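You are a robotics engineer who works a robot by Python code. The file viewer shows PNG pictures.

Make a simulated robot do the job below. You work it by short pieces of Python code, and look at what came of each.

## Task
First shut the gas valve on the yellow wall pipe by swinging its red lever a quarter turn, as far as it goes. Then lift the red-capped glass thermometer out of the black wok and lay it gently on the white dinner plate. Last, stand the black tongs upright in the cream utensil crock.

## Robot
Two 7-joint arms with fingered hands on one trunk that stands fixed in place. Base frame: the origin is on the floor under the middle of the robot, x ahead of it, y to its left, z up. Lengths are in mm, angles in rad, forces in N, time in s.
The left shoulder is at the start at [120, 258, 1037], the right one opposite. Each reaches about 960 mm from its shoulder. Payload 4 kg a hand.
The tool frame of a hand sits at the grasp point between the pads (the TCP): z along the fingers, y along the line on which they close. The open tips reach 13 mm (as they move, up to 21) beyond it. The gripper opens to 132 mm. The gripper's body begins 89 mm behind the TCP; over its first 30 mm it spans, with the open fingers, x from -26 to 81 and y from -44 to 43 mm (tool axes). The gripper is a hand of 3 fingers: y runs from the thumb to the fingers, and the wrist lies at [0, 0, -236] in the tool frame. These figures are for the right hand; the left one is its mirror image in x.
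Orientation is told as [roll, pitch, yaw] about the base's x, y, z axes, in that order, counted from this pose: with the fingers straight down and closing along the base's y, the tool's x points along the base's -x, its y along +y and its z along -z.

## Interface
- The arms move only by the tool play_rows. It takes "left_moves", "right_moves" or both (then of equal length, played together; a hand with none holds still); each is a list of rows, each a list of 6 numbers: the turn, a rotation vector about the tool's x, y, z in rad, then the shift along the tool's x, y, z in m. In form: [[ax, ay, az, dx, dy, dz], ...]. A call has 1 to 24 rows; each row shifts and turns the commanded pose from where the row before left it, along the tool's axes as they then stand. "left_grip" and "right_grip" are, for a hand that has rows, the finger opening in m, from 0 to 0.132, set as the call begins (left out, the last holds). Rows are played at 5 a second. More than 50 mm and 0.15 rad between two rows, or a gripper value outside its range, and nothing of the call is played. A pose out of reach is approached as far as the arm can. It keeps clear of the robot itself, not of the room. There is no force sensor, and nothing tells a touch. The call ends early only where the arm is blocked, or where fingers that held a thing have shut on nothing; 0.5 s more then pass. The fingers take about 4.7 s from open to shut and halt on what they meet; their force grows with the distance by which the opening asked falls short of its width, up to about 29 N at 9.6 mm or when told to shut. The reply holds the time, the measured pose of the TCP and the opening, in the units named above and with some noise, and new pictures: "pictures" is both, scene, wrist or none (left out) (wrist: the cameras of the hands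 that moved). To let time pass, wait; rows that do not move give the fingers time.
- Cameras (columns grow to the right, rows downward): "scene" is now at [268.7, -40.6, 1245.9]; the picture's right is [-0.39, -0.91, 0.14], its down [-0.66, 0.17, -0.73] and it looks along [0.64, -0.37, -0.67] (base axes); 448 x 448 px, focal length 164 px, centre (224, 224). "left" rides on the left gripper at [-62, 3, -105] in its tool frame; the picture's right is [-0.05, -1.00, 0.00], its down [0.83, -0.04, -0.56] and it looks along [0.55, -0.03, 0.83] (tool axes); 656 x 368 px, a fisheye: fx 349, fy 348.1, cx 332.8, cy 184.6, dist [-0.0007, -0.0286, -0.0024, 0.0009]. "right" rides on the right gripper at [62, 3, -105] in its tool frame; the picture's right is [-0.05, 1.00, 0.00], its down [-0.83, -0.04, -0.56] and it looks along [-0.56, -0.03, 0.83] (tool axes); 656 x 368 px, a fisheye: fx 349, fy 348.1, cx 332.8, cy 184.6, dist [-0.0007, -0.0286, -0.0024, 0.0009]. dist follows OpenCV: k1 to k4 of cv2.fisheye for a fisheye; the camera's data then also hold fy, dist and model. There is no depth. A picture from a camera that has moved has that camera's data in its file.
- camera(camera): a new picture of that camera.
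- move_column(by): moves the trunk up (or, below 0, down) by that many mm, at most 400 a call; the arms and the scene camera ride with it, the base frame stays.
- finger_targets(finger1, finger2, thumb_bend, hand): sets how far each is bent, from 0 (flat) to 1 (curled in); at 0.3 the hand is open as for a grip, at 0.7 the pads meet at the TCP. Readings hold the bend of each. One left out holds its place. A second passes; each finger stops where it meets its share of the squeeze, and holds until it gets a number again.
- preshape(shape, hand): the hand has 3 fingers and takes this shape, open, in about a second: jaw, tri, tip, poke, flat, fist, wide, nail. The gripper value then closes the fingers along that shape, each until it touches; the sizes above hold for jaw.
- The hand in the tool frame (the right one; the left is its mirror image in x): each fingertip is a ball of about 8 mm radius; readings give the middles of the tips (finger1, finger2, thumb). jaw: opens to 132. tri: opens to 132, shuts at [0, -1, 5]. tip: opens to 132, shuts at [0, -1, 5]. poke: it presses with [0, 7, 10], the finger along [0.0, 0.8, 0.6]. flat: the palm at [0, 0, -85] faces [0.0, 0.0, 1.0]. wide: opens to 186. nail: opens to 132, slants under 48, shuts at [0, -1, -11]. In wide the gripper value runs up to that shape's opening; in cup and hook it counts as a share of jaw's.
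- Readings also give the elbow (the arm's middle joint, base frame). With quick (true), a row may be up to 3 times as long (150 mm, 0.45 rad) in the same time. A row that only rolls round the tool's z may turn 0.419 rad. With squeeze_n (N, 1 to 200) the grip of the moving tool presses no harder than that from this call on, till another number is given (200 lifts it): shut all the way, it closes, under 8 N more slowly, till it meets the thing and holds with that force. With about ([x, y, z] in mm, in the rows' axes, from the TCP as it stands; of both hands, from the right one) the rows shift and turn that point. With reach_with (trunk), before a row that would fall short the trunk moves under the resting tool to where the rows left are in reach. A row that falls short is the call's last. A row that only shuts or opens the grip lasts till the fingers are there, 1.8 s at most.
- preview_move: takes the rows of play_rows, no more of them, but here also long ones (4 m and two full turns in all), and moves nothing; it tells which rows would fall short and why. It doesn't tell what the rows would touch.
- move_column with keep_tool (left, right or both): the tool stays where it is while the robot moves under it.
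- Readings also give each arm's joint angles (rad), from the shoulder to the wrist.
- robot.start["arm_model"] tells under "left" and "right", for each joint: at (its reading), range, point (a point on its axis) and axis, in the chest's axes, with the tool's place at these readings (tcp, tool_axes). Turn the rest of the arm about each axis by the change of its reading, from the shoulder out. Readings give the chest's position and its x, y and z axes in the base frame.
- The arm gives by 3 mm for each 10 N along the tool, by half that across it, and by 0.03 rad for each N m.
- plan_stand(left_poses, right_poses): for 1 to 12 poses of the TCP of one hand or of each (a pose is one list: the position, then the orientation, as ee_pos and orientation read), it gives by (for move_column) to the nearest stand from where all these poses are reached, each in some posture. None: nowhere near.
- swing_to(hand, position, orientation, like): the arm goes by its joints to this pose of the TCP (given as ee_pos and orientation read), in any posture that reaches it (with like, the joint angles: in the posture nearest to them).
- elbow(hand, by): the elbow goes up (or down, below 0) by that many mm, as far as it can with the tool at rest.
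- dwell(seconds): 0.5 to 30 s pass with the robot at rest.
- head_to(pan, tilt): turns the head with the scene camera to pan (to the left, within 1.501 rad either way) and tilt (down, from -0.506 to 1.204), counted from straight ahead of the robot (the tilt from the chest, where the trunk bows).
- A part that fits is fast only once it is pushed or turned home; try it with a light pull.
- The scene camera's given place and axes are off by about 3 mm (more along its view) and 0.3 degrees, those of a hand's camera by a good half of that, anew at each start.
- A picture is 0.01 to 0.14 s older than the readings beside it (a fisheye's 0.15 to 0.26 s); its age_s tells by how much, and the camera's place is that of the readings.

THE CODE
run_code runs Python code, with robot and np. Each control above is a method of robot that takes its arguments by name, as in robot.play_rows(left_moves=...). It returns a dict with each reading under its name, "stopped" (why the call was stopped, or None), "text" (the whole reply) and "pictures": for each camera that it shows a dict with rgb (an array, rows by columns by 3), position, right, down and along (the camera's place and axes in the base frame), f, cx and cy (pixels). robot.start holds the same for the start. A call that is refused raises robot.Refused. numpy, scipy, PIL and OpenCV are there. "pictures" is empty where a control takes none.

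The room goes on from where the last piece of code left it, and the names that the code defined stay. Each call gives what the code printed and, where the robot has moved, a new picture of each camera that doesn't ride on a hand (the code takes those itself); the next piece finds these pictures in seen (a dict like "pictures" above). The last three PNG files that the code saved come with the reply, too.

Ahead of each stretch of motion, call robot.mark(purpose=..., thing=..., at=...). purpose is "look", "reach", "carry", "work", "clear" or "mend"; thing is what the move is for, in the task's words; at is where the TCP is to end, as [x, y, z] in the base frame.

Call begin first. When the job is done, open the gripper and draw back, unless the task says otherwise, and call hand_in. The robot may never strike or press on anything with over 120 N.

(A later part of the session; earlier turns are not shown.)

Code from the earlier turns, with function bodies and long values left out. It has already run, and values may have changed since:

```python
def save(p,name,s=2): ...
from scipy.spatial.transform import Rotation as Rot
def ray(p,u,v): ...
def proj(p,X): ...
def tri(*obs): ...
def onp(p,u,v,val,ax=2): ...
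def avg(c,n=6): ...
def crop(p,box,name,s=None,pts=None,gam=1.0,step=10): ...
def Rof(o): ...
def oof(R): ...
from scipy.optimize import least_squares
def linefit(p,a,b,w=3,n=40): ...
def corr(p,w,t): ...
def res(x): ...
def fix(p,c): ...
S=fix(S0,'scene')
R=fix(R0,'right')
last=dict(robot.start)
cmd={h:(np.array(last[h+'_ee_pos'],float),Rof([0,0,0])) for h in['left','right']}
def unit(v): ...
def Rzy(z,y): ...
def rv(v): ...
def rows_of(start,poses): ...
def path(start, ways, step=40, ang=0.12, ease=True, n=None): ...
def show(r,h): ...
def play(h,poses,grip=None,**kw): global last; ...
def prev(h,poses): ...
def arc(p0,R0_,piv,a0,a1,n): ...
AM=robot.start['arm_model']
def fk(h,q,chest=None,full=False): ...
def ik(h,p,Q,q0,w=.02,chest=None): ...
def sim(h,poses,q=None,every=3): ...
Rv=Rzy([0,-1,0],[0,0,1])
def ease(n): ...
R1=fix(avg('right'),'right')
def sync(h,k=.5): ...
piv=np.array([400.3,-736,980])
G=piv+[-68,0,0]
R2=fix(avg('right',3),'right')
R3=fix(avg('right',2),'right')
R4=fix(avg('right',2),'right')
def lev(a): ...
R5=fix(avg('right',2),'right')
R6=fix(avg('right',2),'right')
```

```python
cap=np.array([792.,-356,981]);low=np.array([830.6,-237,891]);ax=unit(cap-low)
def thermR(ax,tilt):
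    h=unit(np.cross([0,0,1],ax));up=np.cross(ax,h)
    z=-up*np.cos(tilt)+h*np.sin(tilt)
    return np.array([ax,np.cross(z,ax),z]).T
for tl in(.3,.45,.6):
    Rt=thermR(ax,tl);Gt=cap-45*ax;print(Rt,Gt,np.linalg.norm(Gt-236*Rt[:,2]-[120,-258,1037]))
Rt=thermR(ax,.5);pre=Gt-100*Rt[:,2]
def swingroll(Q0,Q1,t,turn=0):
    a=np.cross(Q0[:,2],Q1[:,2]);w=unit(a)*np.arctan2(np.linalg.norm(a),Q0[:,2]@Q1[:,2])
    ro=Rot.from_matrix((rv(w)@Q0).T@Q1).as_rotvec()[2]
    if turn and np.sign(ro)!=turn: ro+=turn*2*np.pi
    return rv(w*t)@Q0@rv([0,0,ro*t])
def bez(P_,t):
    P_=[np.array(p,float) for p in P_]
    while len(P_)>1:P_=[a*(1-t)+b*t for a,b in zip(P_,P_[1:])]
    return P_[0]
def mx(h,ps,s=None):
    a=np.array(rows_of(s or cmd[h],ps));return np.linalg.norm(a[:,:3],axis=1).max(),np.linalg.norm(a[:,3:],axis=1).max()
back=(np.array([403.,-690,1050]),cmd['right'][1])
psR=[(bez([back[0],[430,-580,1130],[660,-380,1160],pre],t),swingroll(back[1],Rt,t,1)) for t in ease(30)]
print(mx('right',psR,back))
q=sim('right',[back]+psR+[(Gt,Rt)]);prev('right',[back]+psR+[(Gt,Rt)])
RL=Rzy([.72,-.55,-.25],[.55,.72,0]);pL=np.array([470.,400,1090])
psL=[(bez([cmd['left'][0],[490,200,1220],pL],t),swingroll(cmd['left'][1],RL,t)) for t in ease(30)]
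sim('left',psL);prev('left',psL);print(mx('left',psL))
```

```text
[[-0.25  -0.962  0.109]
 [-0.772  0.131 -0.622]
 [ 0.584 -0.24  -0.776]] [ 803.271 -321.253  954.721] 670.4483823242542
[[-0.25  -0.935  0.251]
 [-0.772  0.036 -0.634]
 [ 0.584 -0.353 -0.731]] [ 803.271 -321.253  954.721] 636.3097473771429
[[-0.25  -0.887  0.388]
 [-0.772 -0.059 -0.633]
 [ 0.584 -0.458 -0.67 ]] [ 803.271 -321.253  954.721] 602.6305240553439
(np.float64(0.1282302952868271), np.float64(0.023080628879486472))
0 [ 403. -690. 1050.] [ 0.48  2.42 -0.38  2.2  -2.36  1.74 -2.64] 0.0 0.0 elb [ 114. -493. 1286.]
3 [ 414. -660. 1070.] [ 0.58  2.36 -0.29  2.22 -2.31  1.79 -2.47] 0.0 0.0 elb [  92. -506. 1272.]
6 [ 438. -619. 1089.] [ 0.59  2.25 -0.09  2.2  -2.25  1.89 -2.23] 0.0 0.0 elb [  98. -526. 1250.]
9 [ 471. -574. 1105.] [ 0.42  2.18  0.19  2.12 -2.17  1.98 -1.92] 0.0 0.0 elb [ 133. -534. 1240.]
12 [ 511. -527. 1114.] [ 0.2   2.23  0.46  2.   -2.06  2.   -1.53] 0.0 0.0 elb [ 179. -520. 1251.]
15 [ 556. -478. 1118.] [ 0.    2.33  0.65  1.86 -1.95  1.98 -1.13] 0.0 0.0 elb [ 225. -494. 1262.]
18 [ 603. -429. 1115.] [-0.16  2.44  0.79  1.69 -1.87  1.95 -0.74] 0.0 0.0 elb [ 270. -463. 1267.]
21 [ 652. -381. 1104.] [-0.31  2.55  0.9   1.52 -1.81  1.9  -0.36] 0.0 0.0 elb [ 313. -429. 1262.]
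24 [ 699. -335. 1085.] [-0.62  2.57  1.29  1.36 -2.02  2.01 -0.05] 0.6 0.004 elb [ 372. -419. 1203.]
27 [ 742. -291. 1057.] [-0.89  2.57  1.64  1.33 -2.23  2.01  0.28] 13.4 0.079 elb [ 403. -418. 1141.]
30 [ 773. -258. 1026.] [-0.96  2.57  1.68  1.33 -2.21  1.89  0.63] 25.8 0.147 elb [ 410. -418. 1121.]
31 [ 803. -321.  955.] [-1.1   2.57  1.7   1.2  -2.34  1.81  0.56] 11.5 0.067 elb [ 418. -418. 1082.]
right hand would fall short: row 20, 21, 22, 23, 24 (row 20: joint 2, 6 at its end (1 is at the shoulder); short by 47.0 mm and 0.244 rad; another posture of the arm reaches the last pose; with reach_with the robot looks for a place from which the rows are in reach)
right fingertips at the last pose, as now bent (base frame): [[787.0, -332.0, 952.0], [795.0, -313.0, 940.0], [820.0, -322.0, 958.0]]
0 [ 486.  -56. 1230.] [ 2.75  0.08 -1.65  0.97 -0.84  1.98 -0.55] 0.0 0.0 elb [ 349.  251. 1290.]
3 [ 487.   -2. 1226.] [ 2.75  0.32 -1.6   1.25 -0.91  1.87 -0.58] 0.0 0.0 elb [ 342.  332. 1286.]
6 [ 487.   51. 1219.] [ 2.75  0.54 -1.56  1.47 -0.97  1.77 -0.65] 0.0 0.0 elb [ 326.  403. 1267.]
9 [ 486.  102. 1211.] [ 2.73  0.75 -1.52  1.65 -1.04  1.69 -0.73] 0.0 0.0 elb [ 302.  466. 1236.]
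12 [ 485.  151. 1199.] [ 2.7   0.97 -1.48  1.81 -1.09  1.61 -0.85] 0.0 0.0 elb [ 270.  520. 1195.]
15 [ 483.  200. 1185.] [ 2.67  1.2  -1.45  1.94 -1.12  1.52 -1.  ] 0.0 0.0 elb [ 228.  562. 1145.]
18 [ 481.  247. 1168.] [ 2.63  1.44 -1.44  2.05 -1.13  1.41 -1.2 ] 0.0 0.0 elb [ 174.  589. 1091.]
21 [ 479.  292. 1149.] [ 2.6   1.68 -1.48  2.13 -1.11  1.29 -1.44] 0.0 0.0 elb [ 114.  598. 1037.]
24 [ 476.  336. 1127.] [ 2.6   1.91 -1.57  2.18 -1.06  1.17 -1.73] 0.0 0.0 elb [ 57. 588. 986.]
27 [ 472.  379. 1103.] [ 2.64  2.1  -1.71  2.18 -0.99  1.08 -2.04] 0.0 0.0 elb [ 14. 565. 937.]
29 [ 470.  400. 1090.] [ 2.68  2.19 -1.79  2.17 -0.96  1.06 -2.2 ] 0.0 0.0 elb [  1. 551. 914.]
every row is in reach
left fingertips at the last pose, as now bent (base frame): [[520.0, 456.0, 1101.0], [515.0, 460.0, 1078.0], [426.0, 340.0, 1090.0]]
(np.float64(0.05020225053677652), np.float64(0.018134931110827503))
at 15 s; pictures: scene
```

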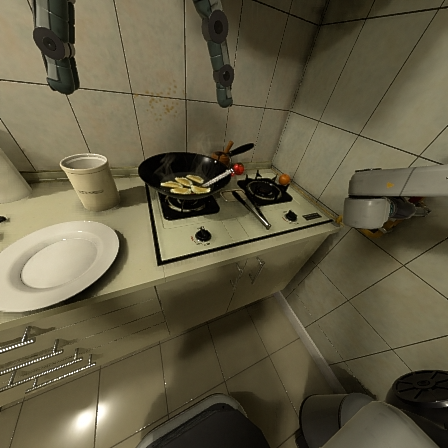

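```python
rng=np.random.default_rng(0)
def margin(h,q):
    lo,hi=np.array(AM[h]['range']).T;return np.minimum(q-lo,hi-q).min()
def allik(h,p,Q,n=40):
    lo,hi=np.array(AM[h]['range']).T;out=[]
    for i in range(n):
        q,e,a=ik(h,p,Q,rng.uniform(lo,hi),w=.001)
        if e<1 and a<.01 and all(np.abs(q-o).max()>.25 for o in out): out.append(q)
    out.sort(key=lambda q:-margin(h,q))
    for q in out[:10]: print(q.round(2),round(margin(h,q),2),fk(h,q,full=True)[2][3].round())
    return out
print(last['chest position'],last['chest axes'])
for nm,p,Q in[('pre',pre,Rt),('grasp',Gt,Rt),('back',*back)]:
    print(nm);o=allik('right',p,Q)
```

```text
[86.5, -3.5, 1050.1] [[0.9411, 0.0005, -0.3382], [0.0004, 1.0, 0.0027], [0.3382, -0.0026, 0.9411]]
pre
[ 2.29  0.38 -1.67  1.05 -2.09  1.89  0.62] 0.11 [ 425. -356. 1155.]
[ 1.48 -0.28  0.04  1.4   2.08  2.01 -0.38] 0.0 [ 430. -166.  931.]
[ 2.13  0.39 -1.38  1.08 -2.35  2.01  0.54] 0.0 [ 436. -360. 1115.]
[ 2.15  0.42 -1.62  1.4   1.06 -2.01 -2.21] 0.0 [ 433. -369. 1114.]
grasp
[ 2.27  0.45 -1.87  1.03 -2.    1.68  0.63] 0.33 [ 422. -379. 1140.]
[ 2.43  0.35 -2.24  1.02 -1.69  1.52  0.67] 0.33 [ 413. -354. 1184.]
[ 2.25  0.49 -1.96  1.4   1.19 -1.72 -2.16] 0.29 [ 419. -393. 1130.]
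[ 2.08  0.48 -1.5   1.06 -2.31  1.82  0.55] 0.19 [ 430. -390. 1093.]
[ 1.39 -0.13  0.04  1.36  2.26  1.9  -0.3 ] 0.11 [ 427. -217.  896.]
[ 1.4  -0.33  0.26  1.39  2.    1.75 -0.4 ] 0.08 [ 417. -159.  905.]
[ 1.75  0.44 -1.21  1.31  0.55 -2.01 -2.45] 0.0 [ 437. -377.  997.]
[ 1.44  0.08 -0.2   1.31  2.59  2.01 -0.13] 0.0 [ 435. -281.  910.]
back
[ 0.72  0.08  0.53  2.16 -1.19 -1.18 -1.14] 0.35 [ 270. -302.  735.]
[ 0.4   0.56  0.39  2.19 -0.9  -1.62 -0.85] 0.33 [ 166. -451.  759.]
[ 0.66  2.26 -0.76  2.42  0.5  -1.87  0.66] 0.09 [  79. -535. 1234.]
[ 1.08 -0.33  0.81  2.15 -1.42 -0.72 -1.31] 0.07 [ 357. -171.  810.]
[ 0.81  2.11 -0.48  2.25 -2.64  1.93 -2.94] 0.06 [  71. -559. 1194.]
[0.55 0.28 0.68 2.47 2.29 1.41 1.8 ] 0.04 [ 210. -372.  729.]
[ 0.81 -0.1   0.78  2.48  2.18  1.04  1.56] 0.03 [ 293. -248.  745.]
[-0.22  1.13  0.59  2.27 -0.4  -1.98 -0.31] 0.03 [  72. -574.  914.]
[ 1.1   1.98 -1.06  2.38  0.22 -2.    0.35] 0.0 [  53. -582. 1129.]
[ 0.41  2.57 -0.68  2.45  0.71 -1.66  0.91] 0.0 [ 125. -461. 1313.]
at 15 s; pictures: none, as the robot has not moved
```

```python
qb,_,_=ik('right',*back,np.array(last['right_joint angles']))
Rp=Rzy([.38,-.42,-.82],[-.9,0,-.4]);pre=Gt-110*Rp[:,2];print(pre,Rp)
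o=allik('right',pre,Rp,30)
qp,e,a=ik('right',pre,Rp,np.array([2.35,.5,-1.8,1.05,-1.8,1.7,.5]));print(qp,e,a)
for t in np.linspace(0,1,11):
    p,Q,J=fk('right',qb+(qp-qb)*t,full=True);print(round(t,1),p.round(),Q[:,2].round(2),'elb',J[3].round(),'wr',J[5].round())
```

```text
[ 761.328 -274.895 1045.229] [[-0.171 -0.908  0.381]
 [-0.907 -0.006 -0.421]
 [ 0.385 -0.418 -0.823]]
[ 2.57  0.51 -2.04  1.19 -1.6   1.58  0.63] 0.4 [ 374. -400. 1216.]
[ 2.73  0.41 -2.35  1.19 -1.35  1.42  0.61] 0.21 [ 355. -374. 1256.]
[ 2.24  0.6  -1.59  1.56  1.23 -1.85 -2.21] 0.16 [ 401. -427. 1132.]
[ 2.04  0.55 -1.13  1.23 -2.3   1.97  0.48] 0.04 [ 420. -411. 1091.]
[-0.79  2.54  1.4   1.57  1.33 -1.76 -2.18] 0.02 [ 391. -426. 1160.]
[ 1.54 -0.33  0.04  1.24 -0.77 -2.    3.  ] 0.0 [ 431. -152.  952.]
[ 2.    0.56 -1.27  1.54  0.99 -2.01 -2.3 ] 0.0 [ 421. -415. 1074.]
[-0.88  2.57  1.65  1.21 -2.01  1.82  0.57] 0.0 [ 403. -418. 1142.]
[ 1.52 -0.35  0.26  1.54  2.15  2.01 -0.53] 0.0 [ 429. -152.  943.]
[ 2.418  0.557 -1.768  1.191 -1.807  1.703  0.612] 0.018386241789884163 0.00011763150361442435
0.0 [ 403. -690. 1050.] [ 0. -1. -0.] elb [ 114. -493. 1286.] wr [ 403. -454. 1050.]
0.1 [ 377. -724.  997.] [-0.13 -0.96 -0.23] elb [  81. -537. 1232.] wr [ 407. -496. 1052.]
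0.2 [ 379. -730.  930.] [-0.17 -0.87 -0.46] elb [  71. -570. 1170.] wr [ 420. -524. 1040.]
0.3 [ 411. -710.  867.] [-0.15 -0.74 -0.66] elb [  86. -592. 1109.] wr [ 446. -535. 1023.]
0.4 [ 465. -667.  821.] [-0.09 -0.6  -0.8 ] elb [ 123. -600. 1058.] wr [ 487. -526. 1010.]
0.5 [ 531. -607.  801.] [-0.02 -0.47 -0.88] elb [ 176. -596. 1026.] wr [ 536. -496. 1010.]
0.6 [ 600. -538.  808.] [ 0.05 -0.37 -0.93] elb [ 237. -579. 1017.] wr [ 588. -449. 1027.]
0.7 [ 661. -465.  841.] [ 0.12 -0.32 -0.94] elb [ 296. -551. 1031.] wr [ 632. -389. 1062.]
0.8 [ 710. -394.  894.] [ 0.2  -0.32 -0.93] elb [ 346. -513. 1067.] wr [ 663. -319. 1113.]
0.9 [ 743. -331.  963.] [ 0.28 -0.35 -0.89] elb [ 378. -466. 1119.] wr [ 676. -247. 1174.]
1.0 [ 761. -275. 1045.] [ 0.38 -0.42 -0.82] elb [ 389. -413. 1180.] wr [ 671. -175. 1240.]
at 15 s; pictures: none, as the robot has not moved
```

```python
def ikel(h,p,Q,q0,z):
    lo,hi=np.array(AM[h]['range']).T;q0=np.clip(q0,lo+1e-3,hi-1e-3)
    def f(q):
        a,B,J=fk(h,q,full=True);return np.r_[(a-p)/200,Rot.from_matrix(B@Q.T).as_rotvec(),.01*(q-q0),(J[3][2]-z)/1000]
    s=least_squares(f,q0,bounds=(lo,hi),max_nfev=60);return s.x,np.linalg.norm(s.fun[:3])*200,np.linalg.norm(s.fun[3:6])
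pM=np.array([640.,-520,1110]);RM=Rzy([.5,-.6,-.62],[-.3,-.8,.5]);print(RM)
ps1=[(bez([back[0],[440,-600,1080],pM],t),swingroll(back[1],RM,t,1)) for t in ease(19)]
print(mx('right',ps1,back))
q=sim('right',[back]+ps1)
for z in range(1240,1030,-30):
    q,e,a=ikel('right',pM,RM,q,z);print(z,q.round(2),round(e,1),fk('right',q,full=True)[2][3].round())
ps2=[(bez([pM,[700,-380,1120],pre],t),swingroll(RM,Rp,t)) for t in ease(14)]
q=sim('right',ps2,q);print(mx('right',ps2,(pM,RM)))
prev('right',[back]+ps1)
```

```text
[[ 0.807 -0.313  0.501]
 [ 0.065 -0.796 -0.602]
 [ 0.588  0.518 -0.622]]
(np.float64(0.1344946030547225), np.float64(0.023266830731423393))
0 [ 403. -690. 1050.] [ 0.48  2.42 -0.38  2.2  -2.36  1.74 -2.64] 0.0 0.0 elb [ 114. -493. 1286.]
3 [ 416. -665. 1058.] [ 0.63  2.36 -0.34  2.24 -2.32  1.71 -2.47] 0.0 0.0 elb [  81. -507. 1270.]
6 [ 441. -636. 1068.] [ 0.75  2.25 -0.27  2.24 -2.26  1.71 -2.27] 0.0 0.0 elb [  65. -530. 1239.]
9 [ 474. -607. 1078.] [ 0.78  2.1  -0.13  2.19 -2.21  1.74 -2.04] 0.0 0.0 elb [  77. -556. 1202.]
12 [ 517. -579. 1088.] [ 0.63  1.97  0.12  2.09 -2.16  1.75 -1.78] 0.0 0.0 elb [ 110. -571. 1176.]
15 [ 568. -551. 1098.] [ 0.37  2.    0.38  1.94 -2.03  1.65 -1.43] 0.0 0.0 elb [ 144. -563. 1191.]
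18 [ 629. -524. 1108.] [ 0.15  2.1   0.55  1.75 -1.88  1.5  -1.1 ] 0.0 0.0 elb [ 181. -545. 1214.]
19 [ 640. -520. 1110.] [ 0.11  2.11  0.57  1.71 -1.85  1.48 -1.05] 0.0 0.0 elb [ 188. -542. 1217.]
1240 [ 0.19  2.19  0.44  1.7  -1.78  1.4  -1.03] 0.0 [ 179. -528. 1240.]
1210 [ 0.09  2.09  0.61  1.71 -1.87  1.5  -1.06] 0.0 [ 190. -545. 1210.]
1180 [-0.06  2.    0.83  1.72 -1.97  1.59 -1.09] 0.0 [ 202. -558. 1180.]
1150 [-0.27  1.94  1.11  1.72 -2.07  1.68 -1.13] 0.0 [ 216. -567. 1151.]
1120 [-0.57  1.9   1.47  1.73 -2.16  1.77 -1.19] 0.0 [ 230. -571. 1121.]
1090 [-0.9   1.9   1.87  1.75 -2.27  1.85 -1.25] 0.0 [ 246. -572. 1091.]
1060 [-1.15  1.93  2.18  1.76 -2.36  1.91 -1.31] 0.0 [ 260. -569. 1067.]
0 [ 645. -509. 1111.] [-1.15  1.96  2.18  1.74 -2.37  1.93 -1.24] 0.0 0.0 elb [ 270. -564. 1068.]
3 [ 672. -447. 1109.] [-1.1   2.14  2.13  1.65 -2.36  2.01 -0.82] 0.0 0.0 elb [ 320. -532. 1080.]
6 [ 700. -389. 1099.] [-1.03  2.28  2.01  1.53 -2.3   2.01 -0.37] 0.0 0.0 elb [ 355. -498. 1100.]
9 [ 728. -334. 1079.] [-1.05  2.43  2.01  1.4  -2.29  2.01  0.03] 0.0 0.0 elb [ 389. -459. 1100.]
12 [ 757. -283. 1051.] [-1.06  2.57  1.96  1.25 -2.26  1.96  0.44] 0.1 0.0 elb [ 414. -420. 1100.]
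13 [ 761. -275. 1045.] [-0.94  2.57  1.75  1.22 -2.09  1.86  0.55] 0.6 0.003 elb [ 407. -419. 1128.]
(np.float64(0.11900495071982499), np.float64(0.02306666167592535))
every row is in reach
right fingertips at the last pose, as now bent (base frame): [[647.0, -532.0, 1122.0], [628.0, -532.0, 1107.0], [647.0, -507.0, 1099.0]]
at 15 s; pictures: scene
```

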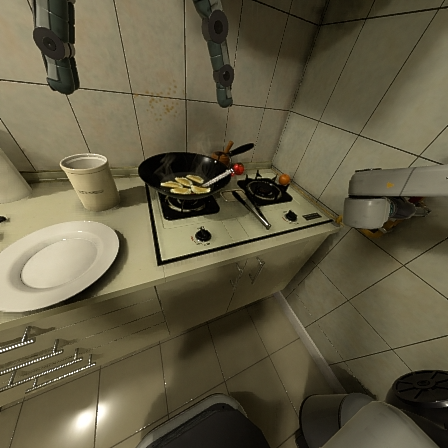

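```python
def jl(qa,qb_):
    for t in np.linspace(0,1,9):
        p,Q,J=fk('right',qa+(qb_-qa)*t,full=True);print(round(t,2),p.round(),Q[:,2].round(2),'elb',J[3].round(),'wr',J[5].round())
pM=np.array([560.,-620,1150]);RM=Rzy([.35,-.8,-.45],[.5,-.3,.8])
ps1=[(bez([back[0],[430,-630,1080],pM],t),swingroll(back[1],RM,t,1)) for t in ease(12)]
print(mx('right',ps1,back))
qM=sim('right',[back]+ps1)
Rp2=Rzy([.5,-.4,-.77],[-.85,-.1,-.5]);pre2=Gt-200*Rp2[:,2]+[0,-60,0];print(pre2)
for z in(1180,1240):
    qp,e,a=ikel('right',pre2,Rp2,np.array([2.35,.5,-1.8,1.05,-1.8,1.7,.5]),z);print(qp,e,a)
    jl(qM,qp)
```

```text
(np.float64(0.12191827362432112), np.float64(0.025173011069508085))
0 [ 403. -690. 1050.] [ 0.48  2.42 -0.38  2.2  -2.36  1.74 -2.64] 0.0 0.0 elb [ 114. -493. 1286.]
3 [ 421. -665. 1066.] [ 0.63  2.37 -0.33  2.23 -2.3   1.69 -2.53] 0.0 0.0 elb [  80. -503. 1273.]
6 [ 456. -642. 1090.] [ 0.73  2.27 -0.22  2.17 -2.21  1.66 -2.41] 0.0 0.0 elb [  66. -524. 1246.]
9 [ 506. -627. 1120.] [ 0.68  2.15 -0.02  2.01 -2.13  1.64 -2.28] 0.0 0.0 elb [  87. -545. 1222.]
12 [ 560. -620. 1150.] [ 0.49  2.12  0.21  1.8  -2.03  1.57 -2.14] 0.0 0.0 elb [ 122. -545. 1224.]
[ 703.416 -301.369 1108.498]
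[ 2.479  0.764 -1.614  1.474 -1.887  1.788  0.573] 0.009298904048636496 5.3078077816158935e-05
0.0 [ 560. -620. 1150.] [ 0.36 -0.81 -0.46] elb [ 122. -545. 1224.] wr [ 476. -428. 1258.]
0.12 [ 528. -671. 1097.] [ 0.3  -0.73 -0.62] elb [  99. -575. 1166.] wr [ 457. -499. 1243.]
0.25 [ 530. -676. 1035.] [ 0.3  -0.59 -0.75] elb [ 105. -593. 1107.] wr [ 460. -537. 1213.]
0.38 [ 561. -642.  986.] [ 0.33 -0.43 -0.84] elb [ 137. -600. 1060.] wr [ 484. -540. 1185.]
0.5 [ 608. -578.  963.] [ 0.36 -0.29 -0.89] elb [ 187. -594. 1033.] wr [ 523. -508. 1173.]
0.62 [ 654. -499.  971.] [ 0.38 -0.21 -0.9 ] elb [ 244. -577. 1034.] wr [ 563. -449. 1184.]
0.75 [ 686. -419. 1003.] [ 0.41 -0.2  -0.89] elb [ 297. -550. 1063.] wr [ 589. -371. 1213.]
0.88 [ 702. -350. 1050.] [ 0.45 -0.27 -0.85] elb [ 333. -514. 1114.] wr [ 596. -286. 1252.]
1.0 [ 703. -301. 1108.] [ 0.5  -0.4  -0.77] elb [ 345. -472. 1180.] wr [ 585. -207. 1290.]
[ 2.773  0.697 -2.047  1.465 -1.631  1.581  0.611] 0.015129923943561975 9.277728846884546e-05
0.0 [ 560. -620. 1150.] [ 0.36 -0.81 -0.46] elb [ 122. -545. 1224.] wr [ 476. -428. 1258.]
0.12 [ 528. -671. 1083.] [ 0.31 -0.7  -0.65] elb [  96. -577. 1161.] wr [ 456. -506. 1236.]
0.25 [ 539. -664. 1010.] [ 0.32 -0.51 -0.79] elb [ 105. -595. 1099.] wr [ 462. -543. 1198.]
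0.38 [ 581. -609.  958.] [ 0.37 -0.31 -0.88] elb [ 143. -600. 1052.] wr [ 494. -535. 1166.]
0.5 [ 632. -526.  943.] [ 0.39 -0.16 -0.91] elb [ 200. -591. 1034.] wr [ 539. -489. 1157.]
0.62 [ 673. -435.  958.] [ 0.41 -0.08 -0.91] elb [ 260. -570. 1050.] wr [ 577. -416. 1174.]
0.75 [ 697. -358.  994.] [ 0.42 -0.1  -0.9 ] elb [ 305. -539. 1096.] wr [ 598. -334. 1207.]
0.88 [ 706. -311. 1043.] [ 0.45 -0.22 -0.86] elb [ 325. -501. 1164.] wr [ 598. -260. 1248.]
1.0 [ 703. -301. 1109.] [ 0.5  -0.4  -0.77] elb [ 311. -456. 1240.] wr [ 585. -207. 1290.]
at 15 s; pictures: none, as the robot has not moved
```

```python
robot.mark(purpose='clear',thing='red lever of the gas valve',at=back[0].tolist())
c=cmd['right']
r=play('right',[(c[0]+[-1.5,0,0],c[1]),(c[0]+[-3,0,0],c[1]),(c[0]+[-3,0,0],c[1]),(c[0]+[-3,2,0],c[1]),(c[0]+[-3,10,0],c[1]),(c[0]+[-3,26,1],c[1]),back],grip=0.045)
R7=fix(avg('right',2),'right');crop(R7,(0,0,656,368),'b.png',s=2,pts=lev(np.pi/2),gam=.7,step=20)
robot.mark(purpose='look',thing='wok, plate and utensil crock',at=back[0].tolist())
r=robot.head_to(pan=0.05,tilt=0.1);last=r
S1=fix(avg('scene'),'scene');crop(S1,(0,0,448,448),'a.png',s=3,gam=.8,step=20);print(S1['position'])
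```

```text
stopped None t 17.4 pos [402.9, -688.1, 1050.2] ori [-1.558, -1.503, -0.014] w 44.7
  err [-0.1  1.9  0.2] [ 0.001 -0.001 -0.001] q [0.513, 2.429, -0.396, 2.225, -2.354, 1.74, -2.642] elbow [108.4, -489.5, 1285.9] tips [[12.6, 29.8, 4.6], [-12.3, 29.9, 4.7], [0.6, -32.6, 4.0]]
[ 283.786    0.054 1267.721]
at 19 s; pictures: scene, b.png, a.png
```

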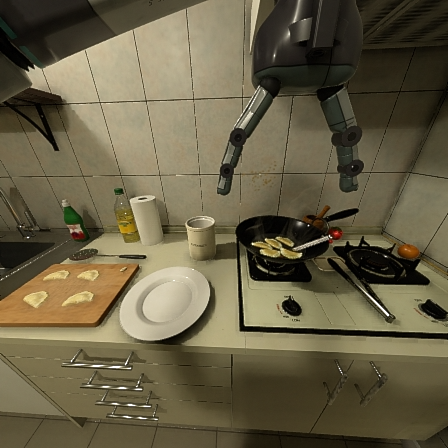

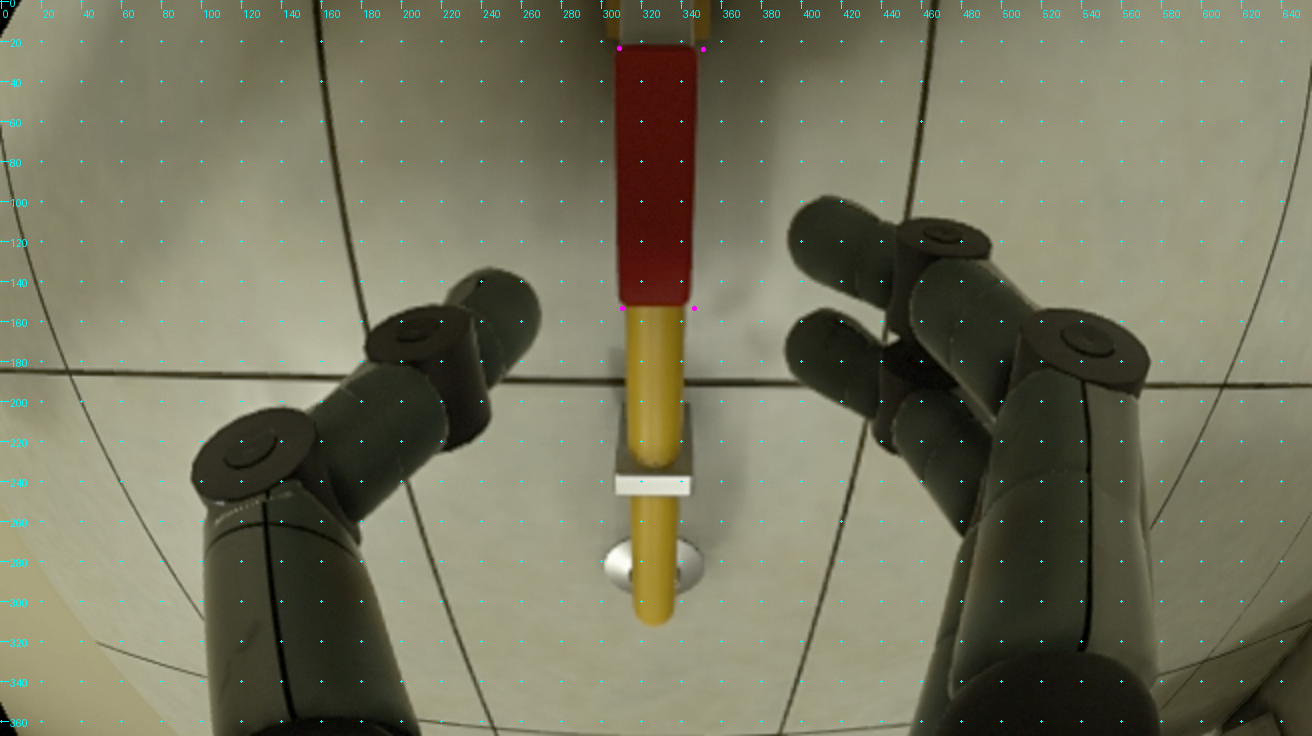

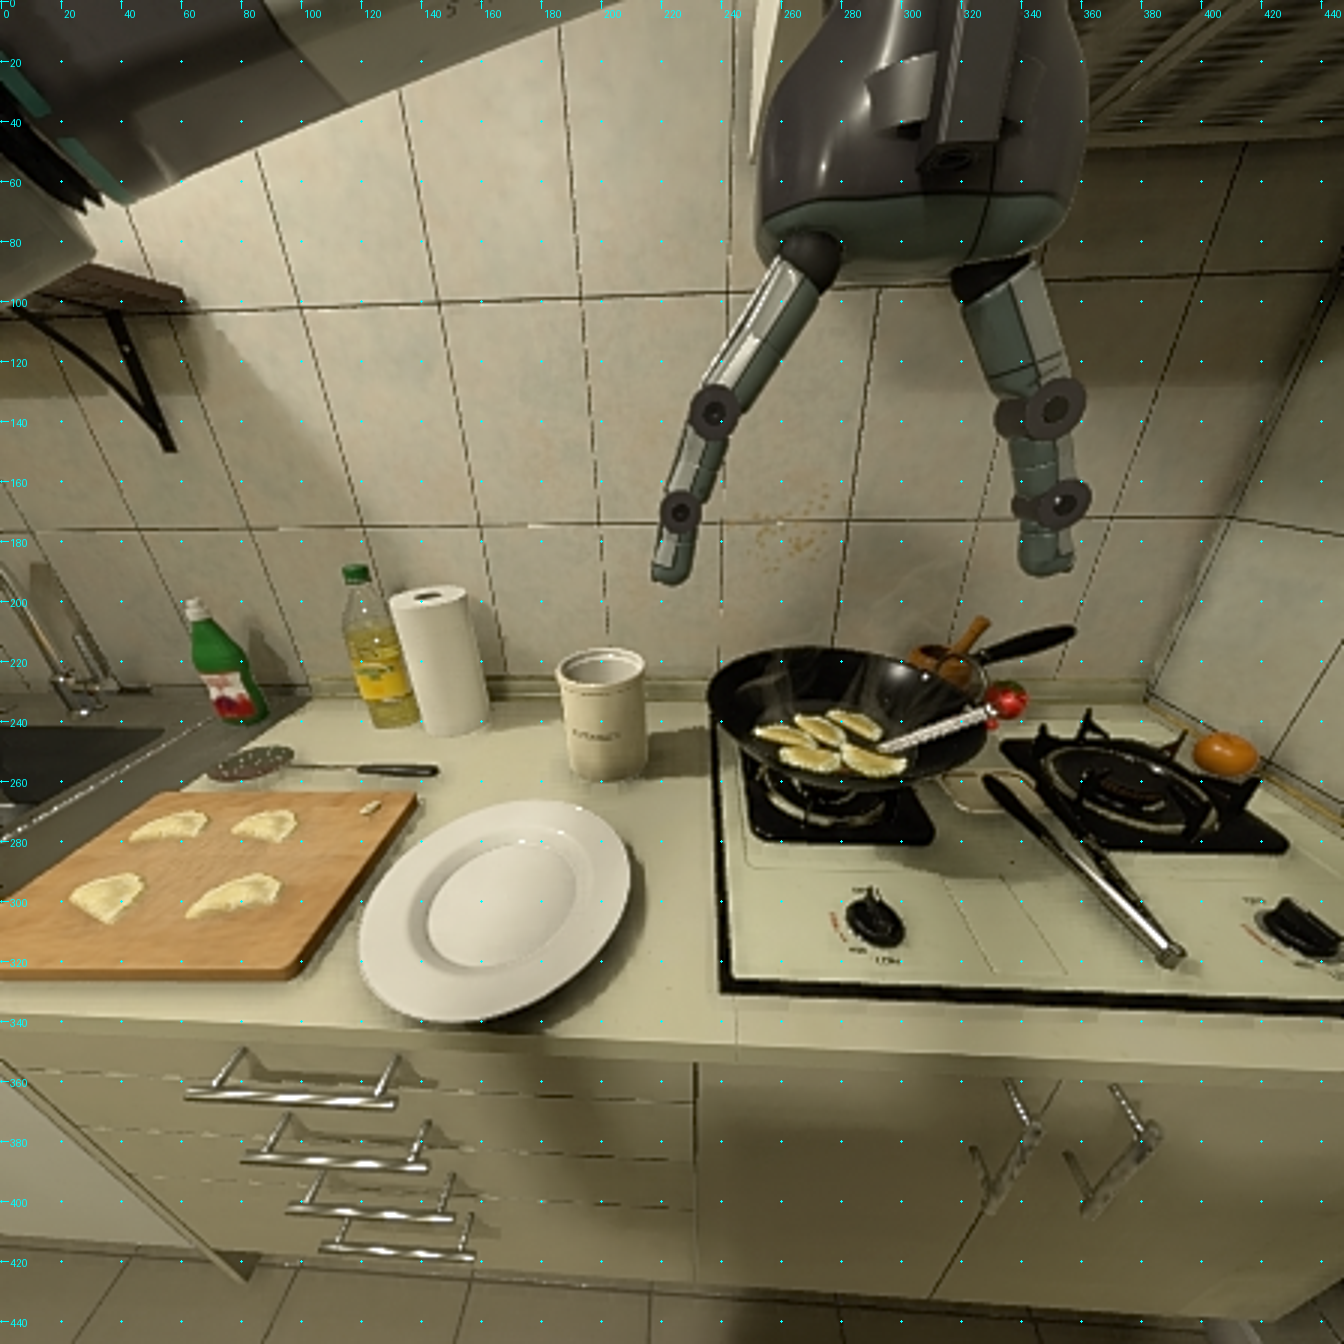

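```python
RL=Rzy([.72,-.62,-.1],[.62,.72,0]);pL=np.array([490.,410,1080])
n=15
ps1=[(bez([back[0],[430,-630,1080],pM],t),swingroll(back[1],RM,t,1)) for t in ease(n)]
psL=[(bez([cmd['left'][0],[495,180,1200],pL],t),swingroll(cmd['left'][1],RL,t)) for t in ease(n)]
print(mx('left',psL),mx('right',ps1))
a=dict(left_moves=rows_of(cmd['left'],psL),right_moves=rows_of(cmd['right'],ps1))
r=robot.preview_move(**a);print(r['text'])
if 'every row' in r['text']:
    robot.mark(purpose='reach',thing='red-capped glass thermometer',at=pre2.tolist())
    r=robot.play_rows(**a);last=r;cmd['left']=psL[-1];cmd['right']=ps1[-1];show(r,'left');show(r,'right')
    L1=avg('left');crop(L1,(0,0,656,368),'a.png',s=2,gam=.9,step=20)
    R8=fix(avg('right',3),'right');crop(R8,(0,0,656,368),'b.png',s=2,gam=.7,step=20)
```

```text
(np.float64(0.11636283504111404), np.float64(0.03678409764626745)) (np.float64(0.09579673904696777), np.float64(0.020068056324203408))
every row is in reach
left fingertips at the last pose, as now bent (base frame): [[542.0, 464.0, 1092.0], [540.0, 466.0, 1068.0], [443.0, 353.0, 1080.0]]
right fingertips at the last pose, as now bent (base frame): [[585.0, -624.0, 1169.0], [566.0, -637.0, 1176.0], [545.0, -614.0, 1121.0]]
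stopped None t 22.8 pos [490.0, 412.5, 1081.5] ori [-0.008, -1.464, -0.701] w 132.1
  err [0.  2.5 1.5] [0.001 0.002 0.002] q [2.583, 2.22, -1.894, 2.14, -0.71, 0.902, -2.525] elbow [-16.1, 545.6, 918.0] tips [[-12.4, 74.7, 4.7], [11.6, 73.6, 5.2], [0.6, -74.9, 4.2]]
stopped None t 22.8 pos [560.3, -618.6, 1150.9] ori [1.069, -0.313, -2.561] w 44.8
  err [0.3 1.4 0.9] [-0.002  0.004  0.003] q [0.513, 2.094, 0.218, 1.812, -2.047, 1.597, -2.161] elbow [123.3, -549.5, 1214.9] tips [[12.6, 29.8, 4.6], [-12.3, 29.9, 4.7], [0.6, -32.6, 4.0]]
at 23 s; pictures: scene, a.png, b.png
```

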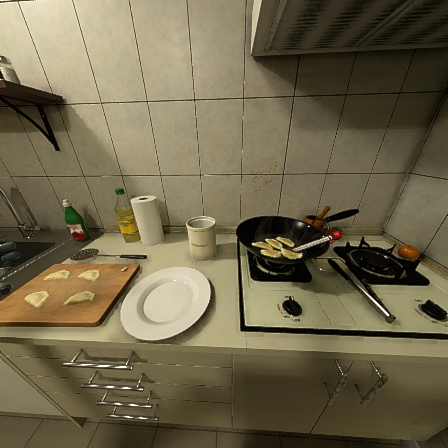

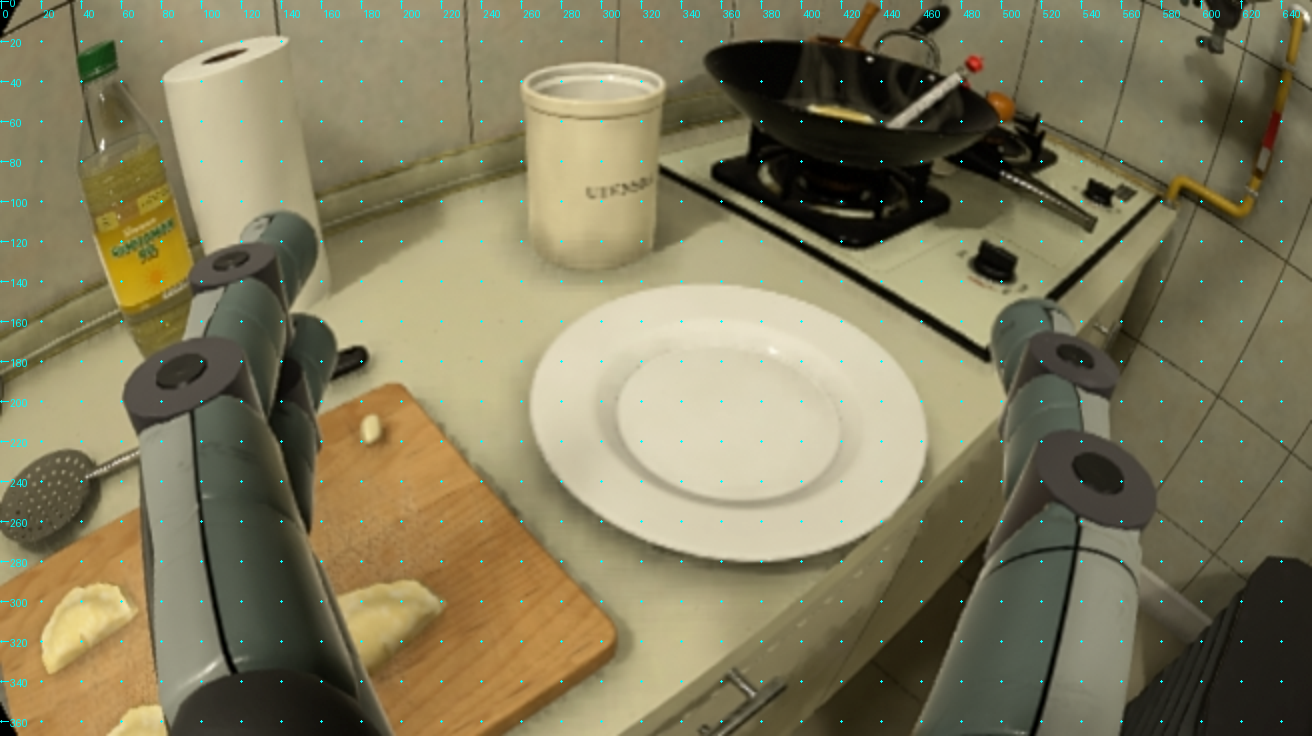

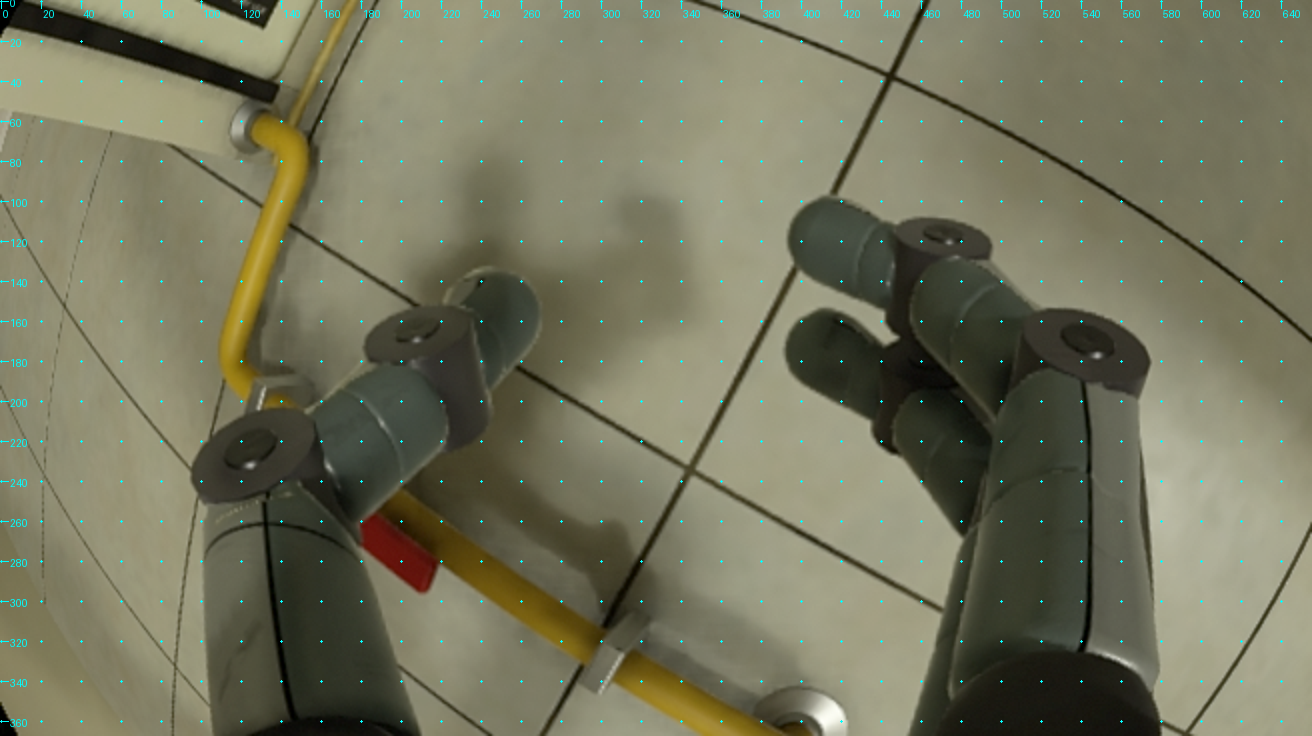

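```python
S1=fix(avg('scene'),'scene')
qp,e,a=ikel('right',pre2,Rp2,np.array([2.35,.5,-1.8,1.05,-1.8,1.7,.5]),1180);print(qp,e,a)
try:
    r=robot.swing_to(hand='right',position=pre2.tolist(),orientation=oof(Rp2).tolist(),like=qp.tolist());last=r;cmd['right']=(pre2,Rp2);show(r,'right');print(r['text'])
    R9=fix(avg('right'),'right');crop(R9,(0,0,656,368),'b.png',s=2,pts=[cap,low,Gt],gam=.7,step=20)
except robot.Refused as e: print(e)
```

```text
[ 2.479  0.775 -1.615  1.477 -1.888  1.783  0.568] 0.009371280993036916 5.378360971302383e-05
stopped None t 27.8 pos [704.0, -299.8, 1108.7] ori [-0.581, 0.404, 1.435] w 44.8
  err [0.6 1.6 0.2] [-0. -0. -0.] q [2.456, 0.775, -1.562, 1.491, -1.911, 1.819, 0.569] elbow [348.7, -475.5, 1175.4] tips [[12.6, 29.8, 4.6], [-12.3, 29.9, 4.7], [0.6, -32.6, 4.0]]
clock: 27.8
left_ee_pos: [490.1, 412.9, 1081.3]
left_orientation: [-0.019, -1.465, -0.69]
left_grip_width: 132.1
left_shape: jaw
left_bend: [0.3, 0.3, 0.3]
left_fingertips: [[-12.4, 74.7, 4.7], [11.6, 73.6, 5.2], [0.6, -74.9, 4.2]]
left_joint angles: [2.576, 2.222, -1.888, 2.143, -0.707, 0.901, -2.527]
left_elbow: [-20.3, 547.5, 916.2]
right_ee_pos: [704.0, -299.8, 1108.7]
right_orientation: [-0.581, 0.404, 1.435]
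right_grip_width: 44.8
right_shape: jaw
right_bend: [0.56, 0.56, 0.56]
right_fingertips: [[12.6, 29.8, 4.6], [-12.3, 29.9, 4.7], [0.6, -32.6, 4.0]]
right_joint angles: [2.456, 0.775, -1.562, 1.491, -1.911, 1.819, 0.569]
right_elbow: [348.7, -475.5, 1175.4]
trunk travel left (down, up): [-95.0, 367.0]
chest position: [87.1, 0.5, 1048.5]
chest axes: [[0.9406, -0.0003, -0.3394], [0.0, 1.0, -0.0009], [0.3394, 0.0008, 0.9406]]
head pan, tilt: [0.051, 0.099]
at 28 s; pictures: scene, b.png
```

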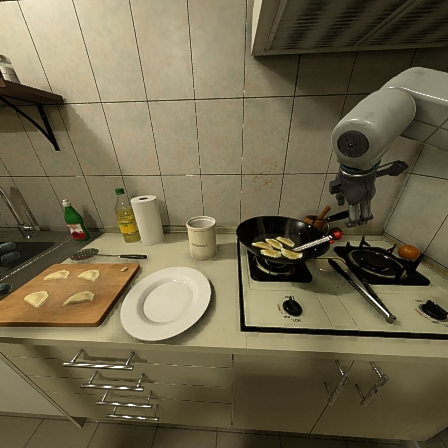

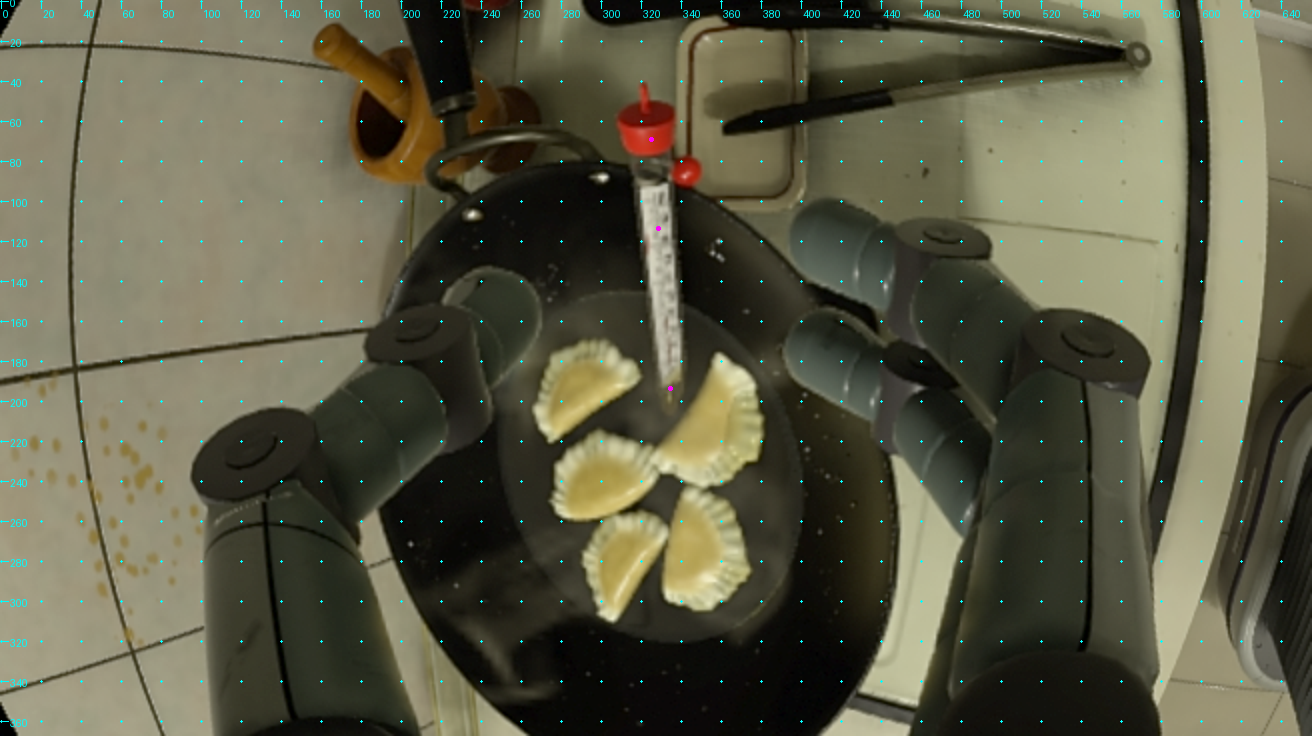

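```python
L2=avg('left');S2=fix(avg('scene'),'scene')
crop(R9,(270,30,390,220),'a.png',s=7,gam=.6)
crop(L2,(420,10,520,90),'b.png',gam=.6)
crop(S2,(275,215,355,275),'c.png',gam=.6)
print(R9['position'],L2['position'],S2['position'])
```

```text
[ 640.256 -313.455 1211.197] [ 417.6  478.  1153.2] [ 283.289    3.644 1268.125]
at 28 s; pictures: a.png, b.png, c.png
```

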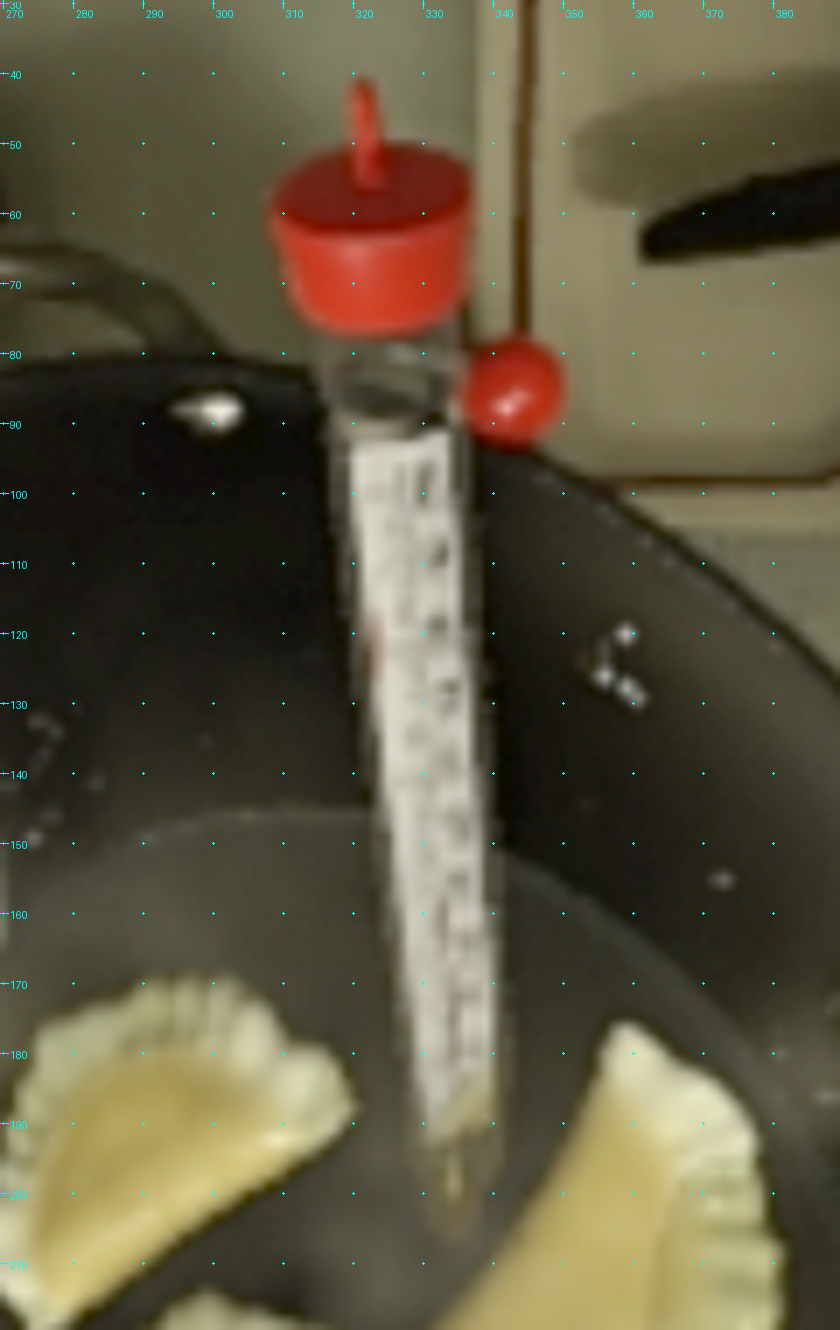

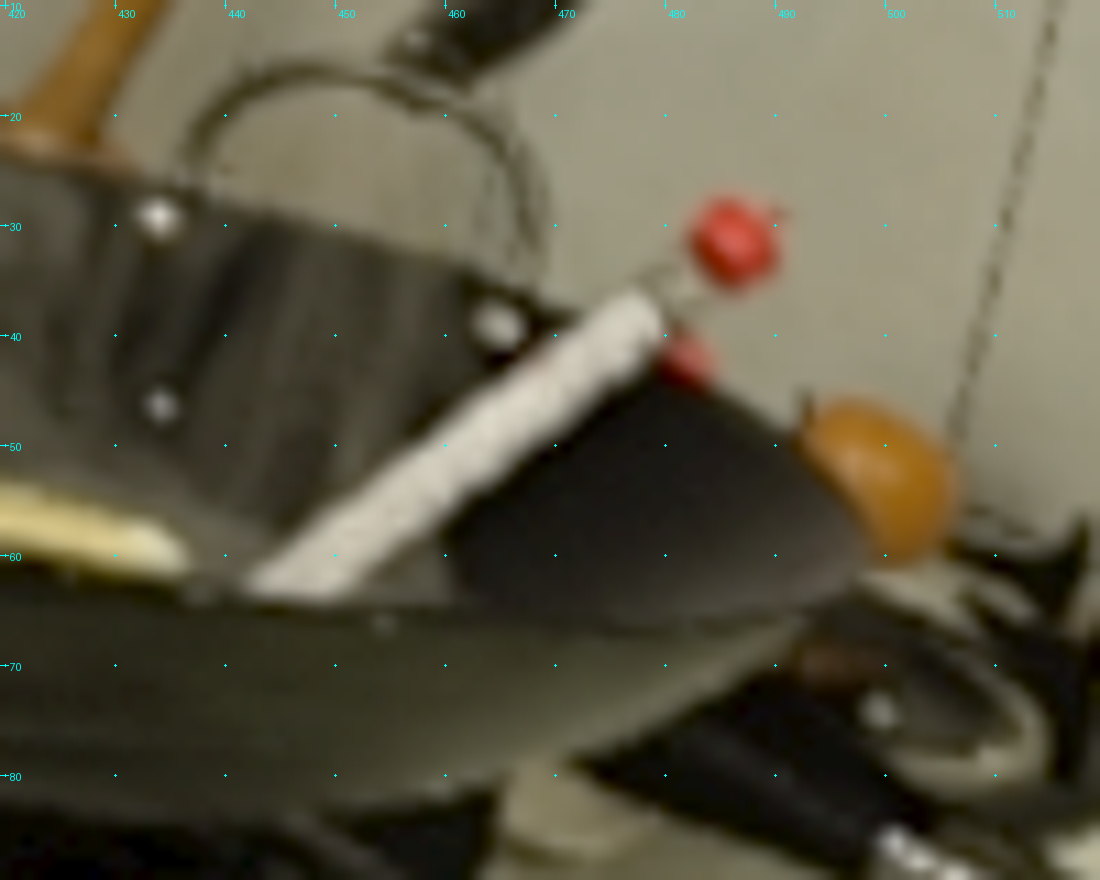

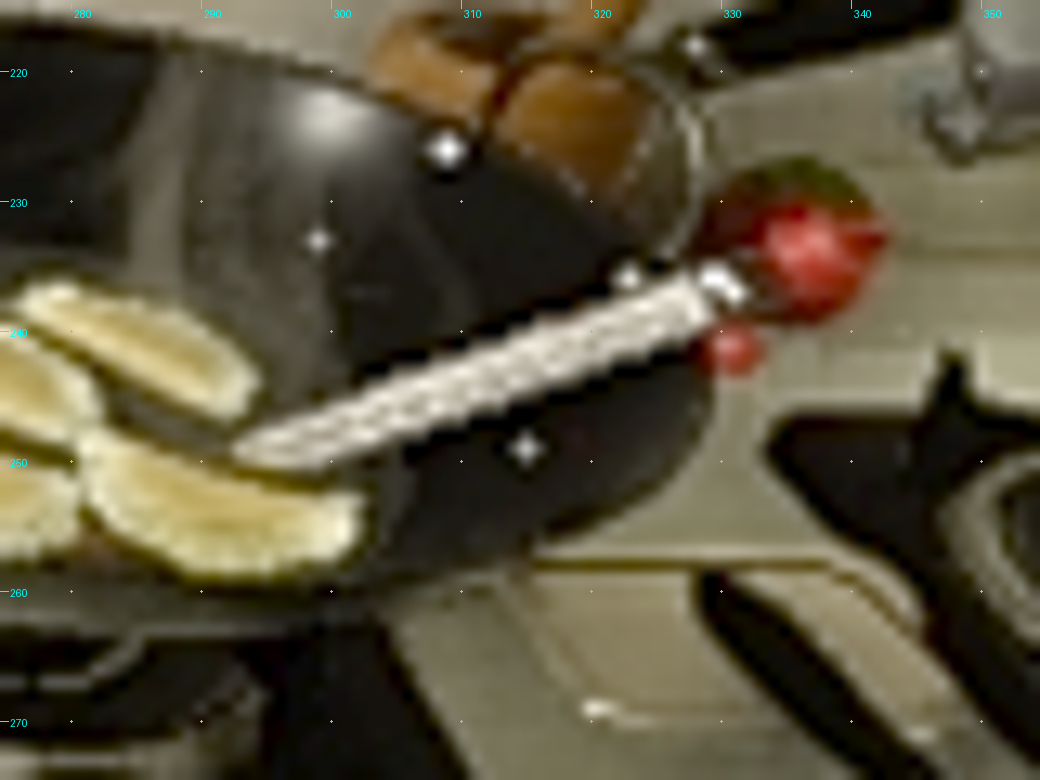

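```python
V=dict(R=R,R9=R9,S=S,S2=S2,L2=L2)
PT=dict(cap=dict(R9=(322.7,63.5),L2=(486.2,31.8),S2=(337,234.5),R=(444.3,284.5)),
bead=dict(R9=(342.8,85.7),L2=(481.8,42.8),S2=(331,241.3),R=(448.7,269.5),S=(232,174)),
riv1=dict(R9=(299.5,88),L2=(464.7,39),S2=(322.8,235.8)),
riv2=dict(R9=(235.5,106.5),L2=(433.8,29),S2=(308.8,226),R=(444.8,312.2),S=(215,161)),
top=dict(R9=(326.5,92),L2=(478.5,37.8),S2=(328.5,237),R=(453.5,277.5)),
oil=dict(R9=(334.5,187.5),R=(486.5,254.7)),
)
for k,o in PT.items(): print(k,tri(*[(V[v],*uv) for v,uv in o.items()]),list(o))
crop(R9,(330,0,600,120),'a.png',s=5,gam=.6)
crop(L2,(460,60,600,200),'b.png',gam=.7)
crop(S2,(230,245,448,345),'c.png',s=6,gam=.7)
```

```text
cap (array([ 791.3, -357.6,  985.2]), [2.4, 0.9, 1.8, 1.4]) ['R9', 'L2', 'S2', 'R']
bead (array([ 789.6, -343.4,  956.2]), [2.3, 1.3, 0.8, 2.2, 0.5]) ['R9', 'L2', 'S2', 'R', 'S']
riv1 (array([ 842. , -344.1,  948.6]), [1.5, 0.6, 1.7]) ['R9', 'L2', 'S2']
riv2 (array([ 927.5, -324.9,  949.5]), [3.1, 2.3, 1.5, 2.4, 0.9]) ['R9', 'L2', 'S2', 'R', 'S']
top (array([ 798.3, -336.3,  968. ]), [2.8, 1.3, 1.1, 2.5]) ['R9', 'L2', 'S2', 'R']
oil (array([ 825.4, -243.1,  897.5]), [3.0, 3.0]) ['R9', 'R']
at 28 s; pictures: a.png, b.png, c.png
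```

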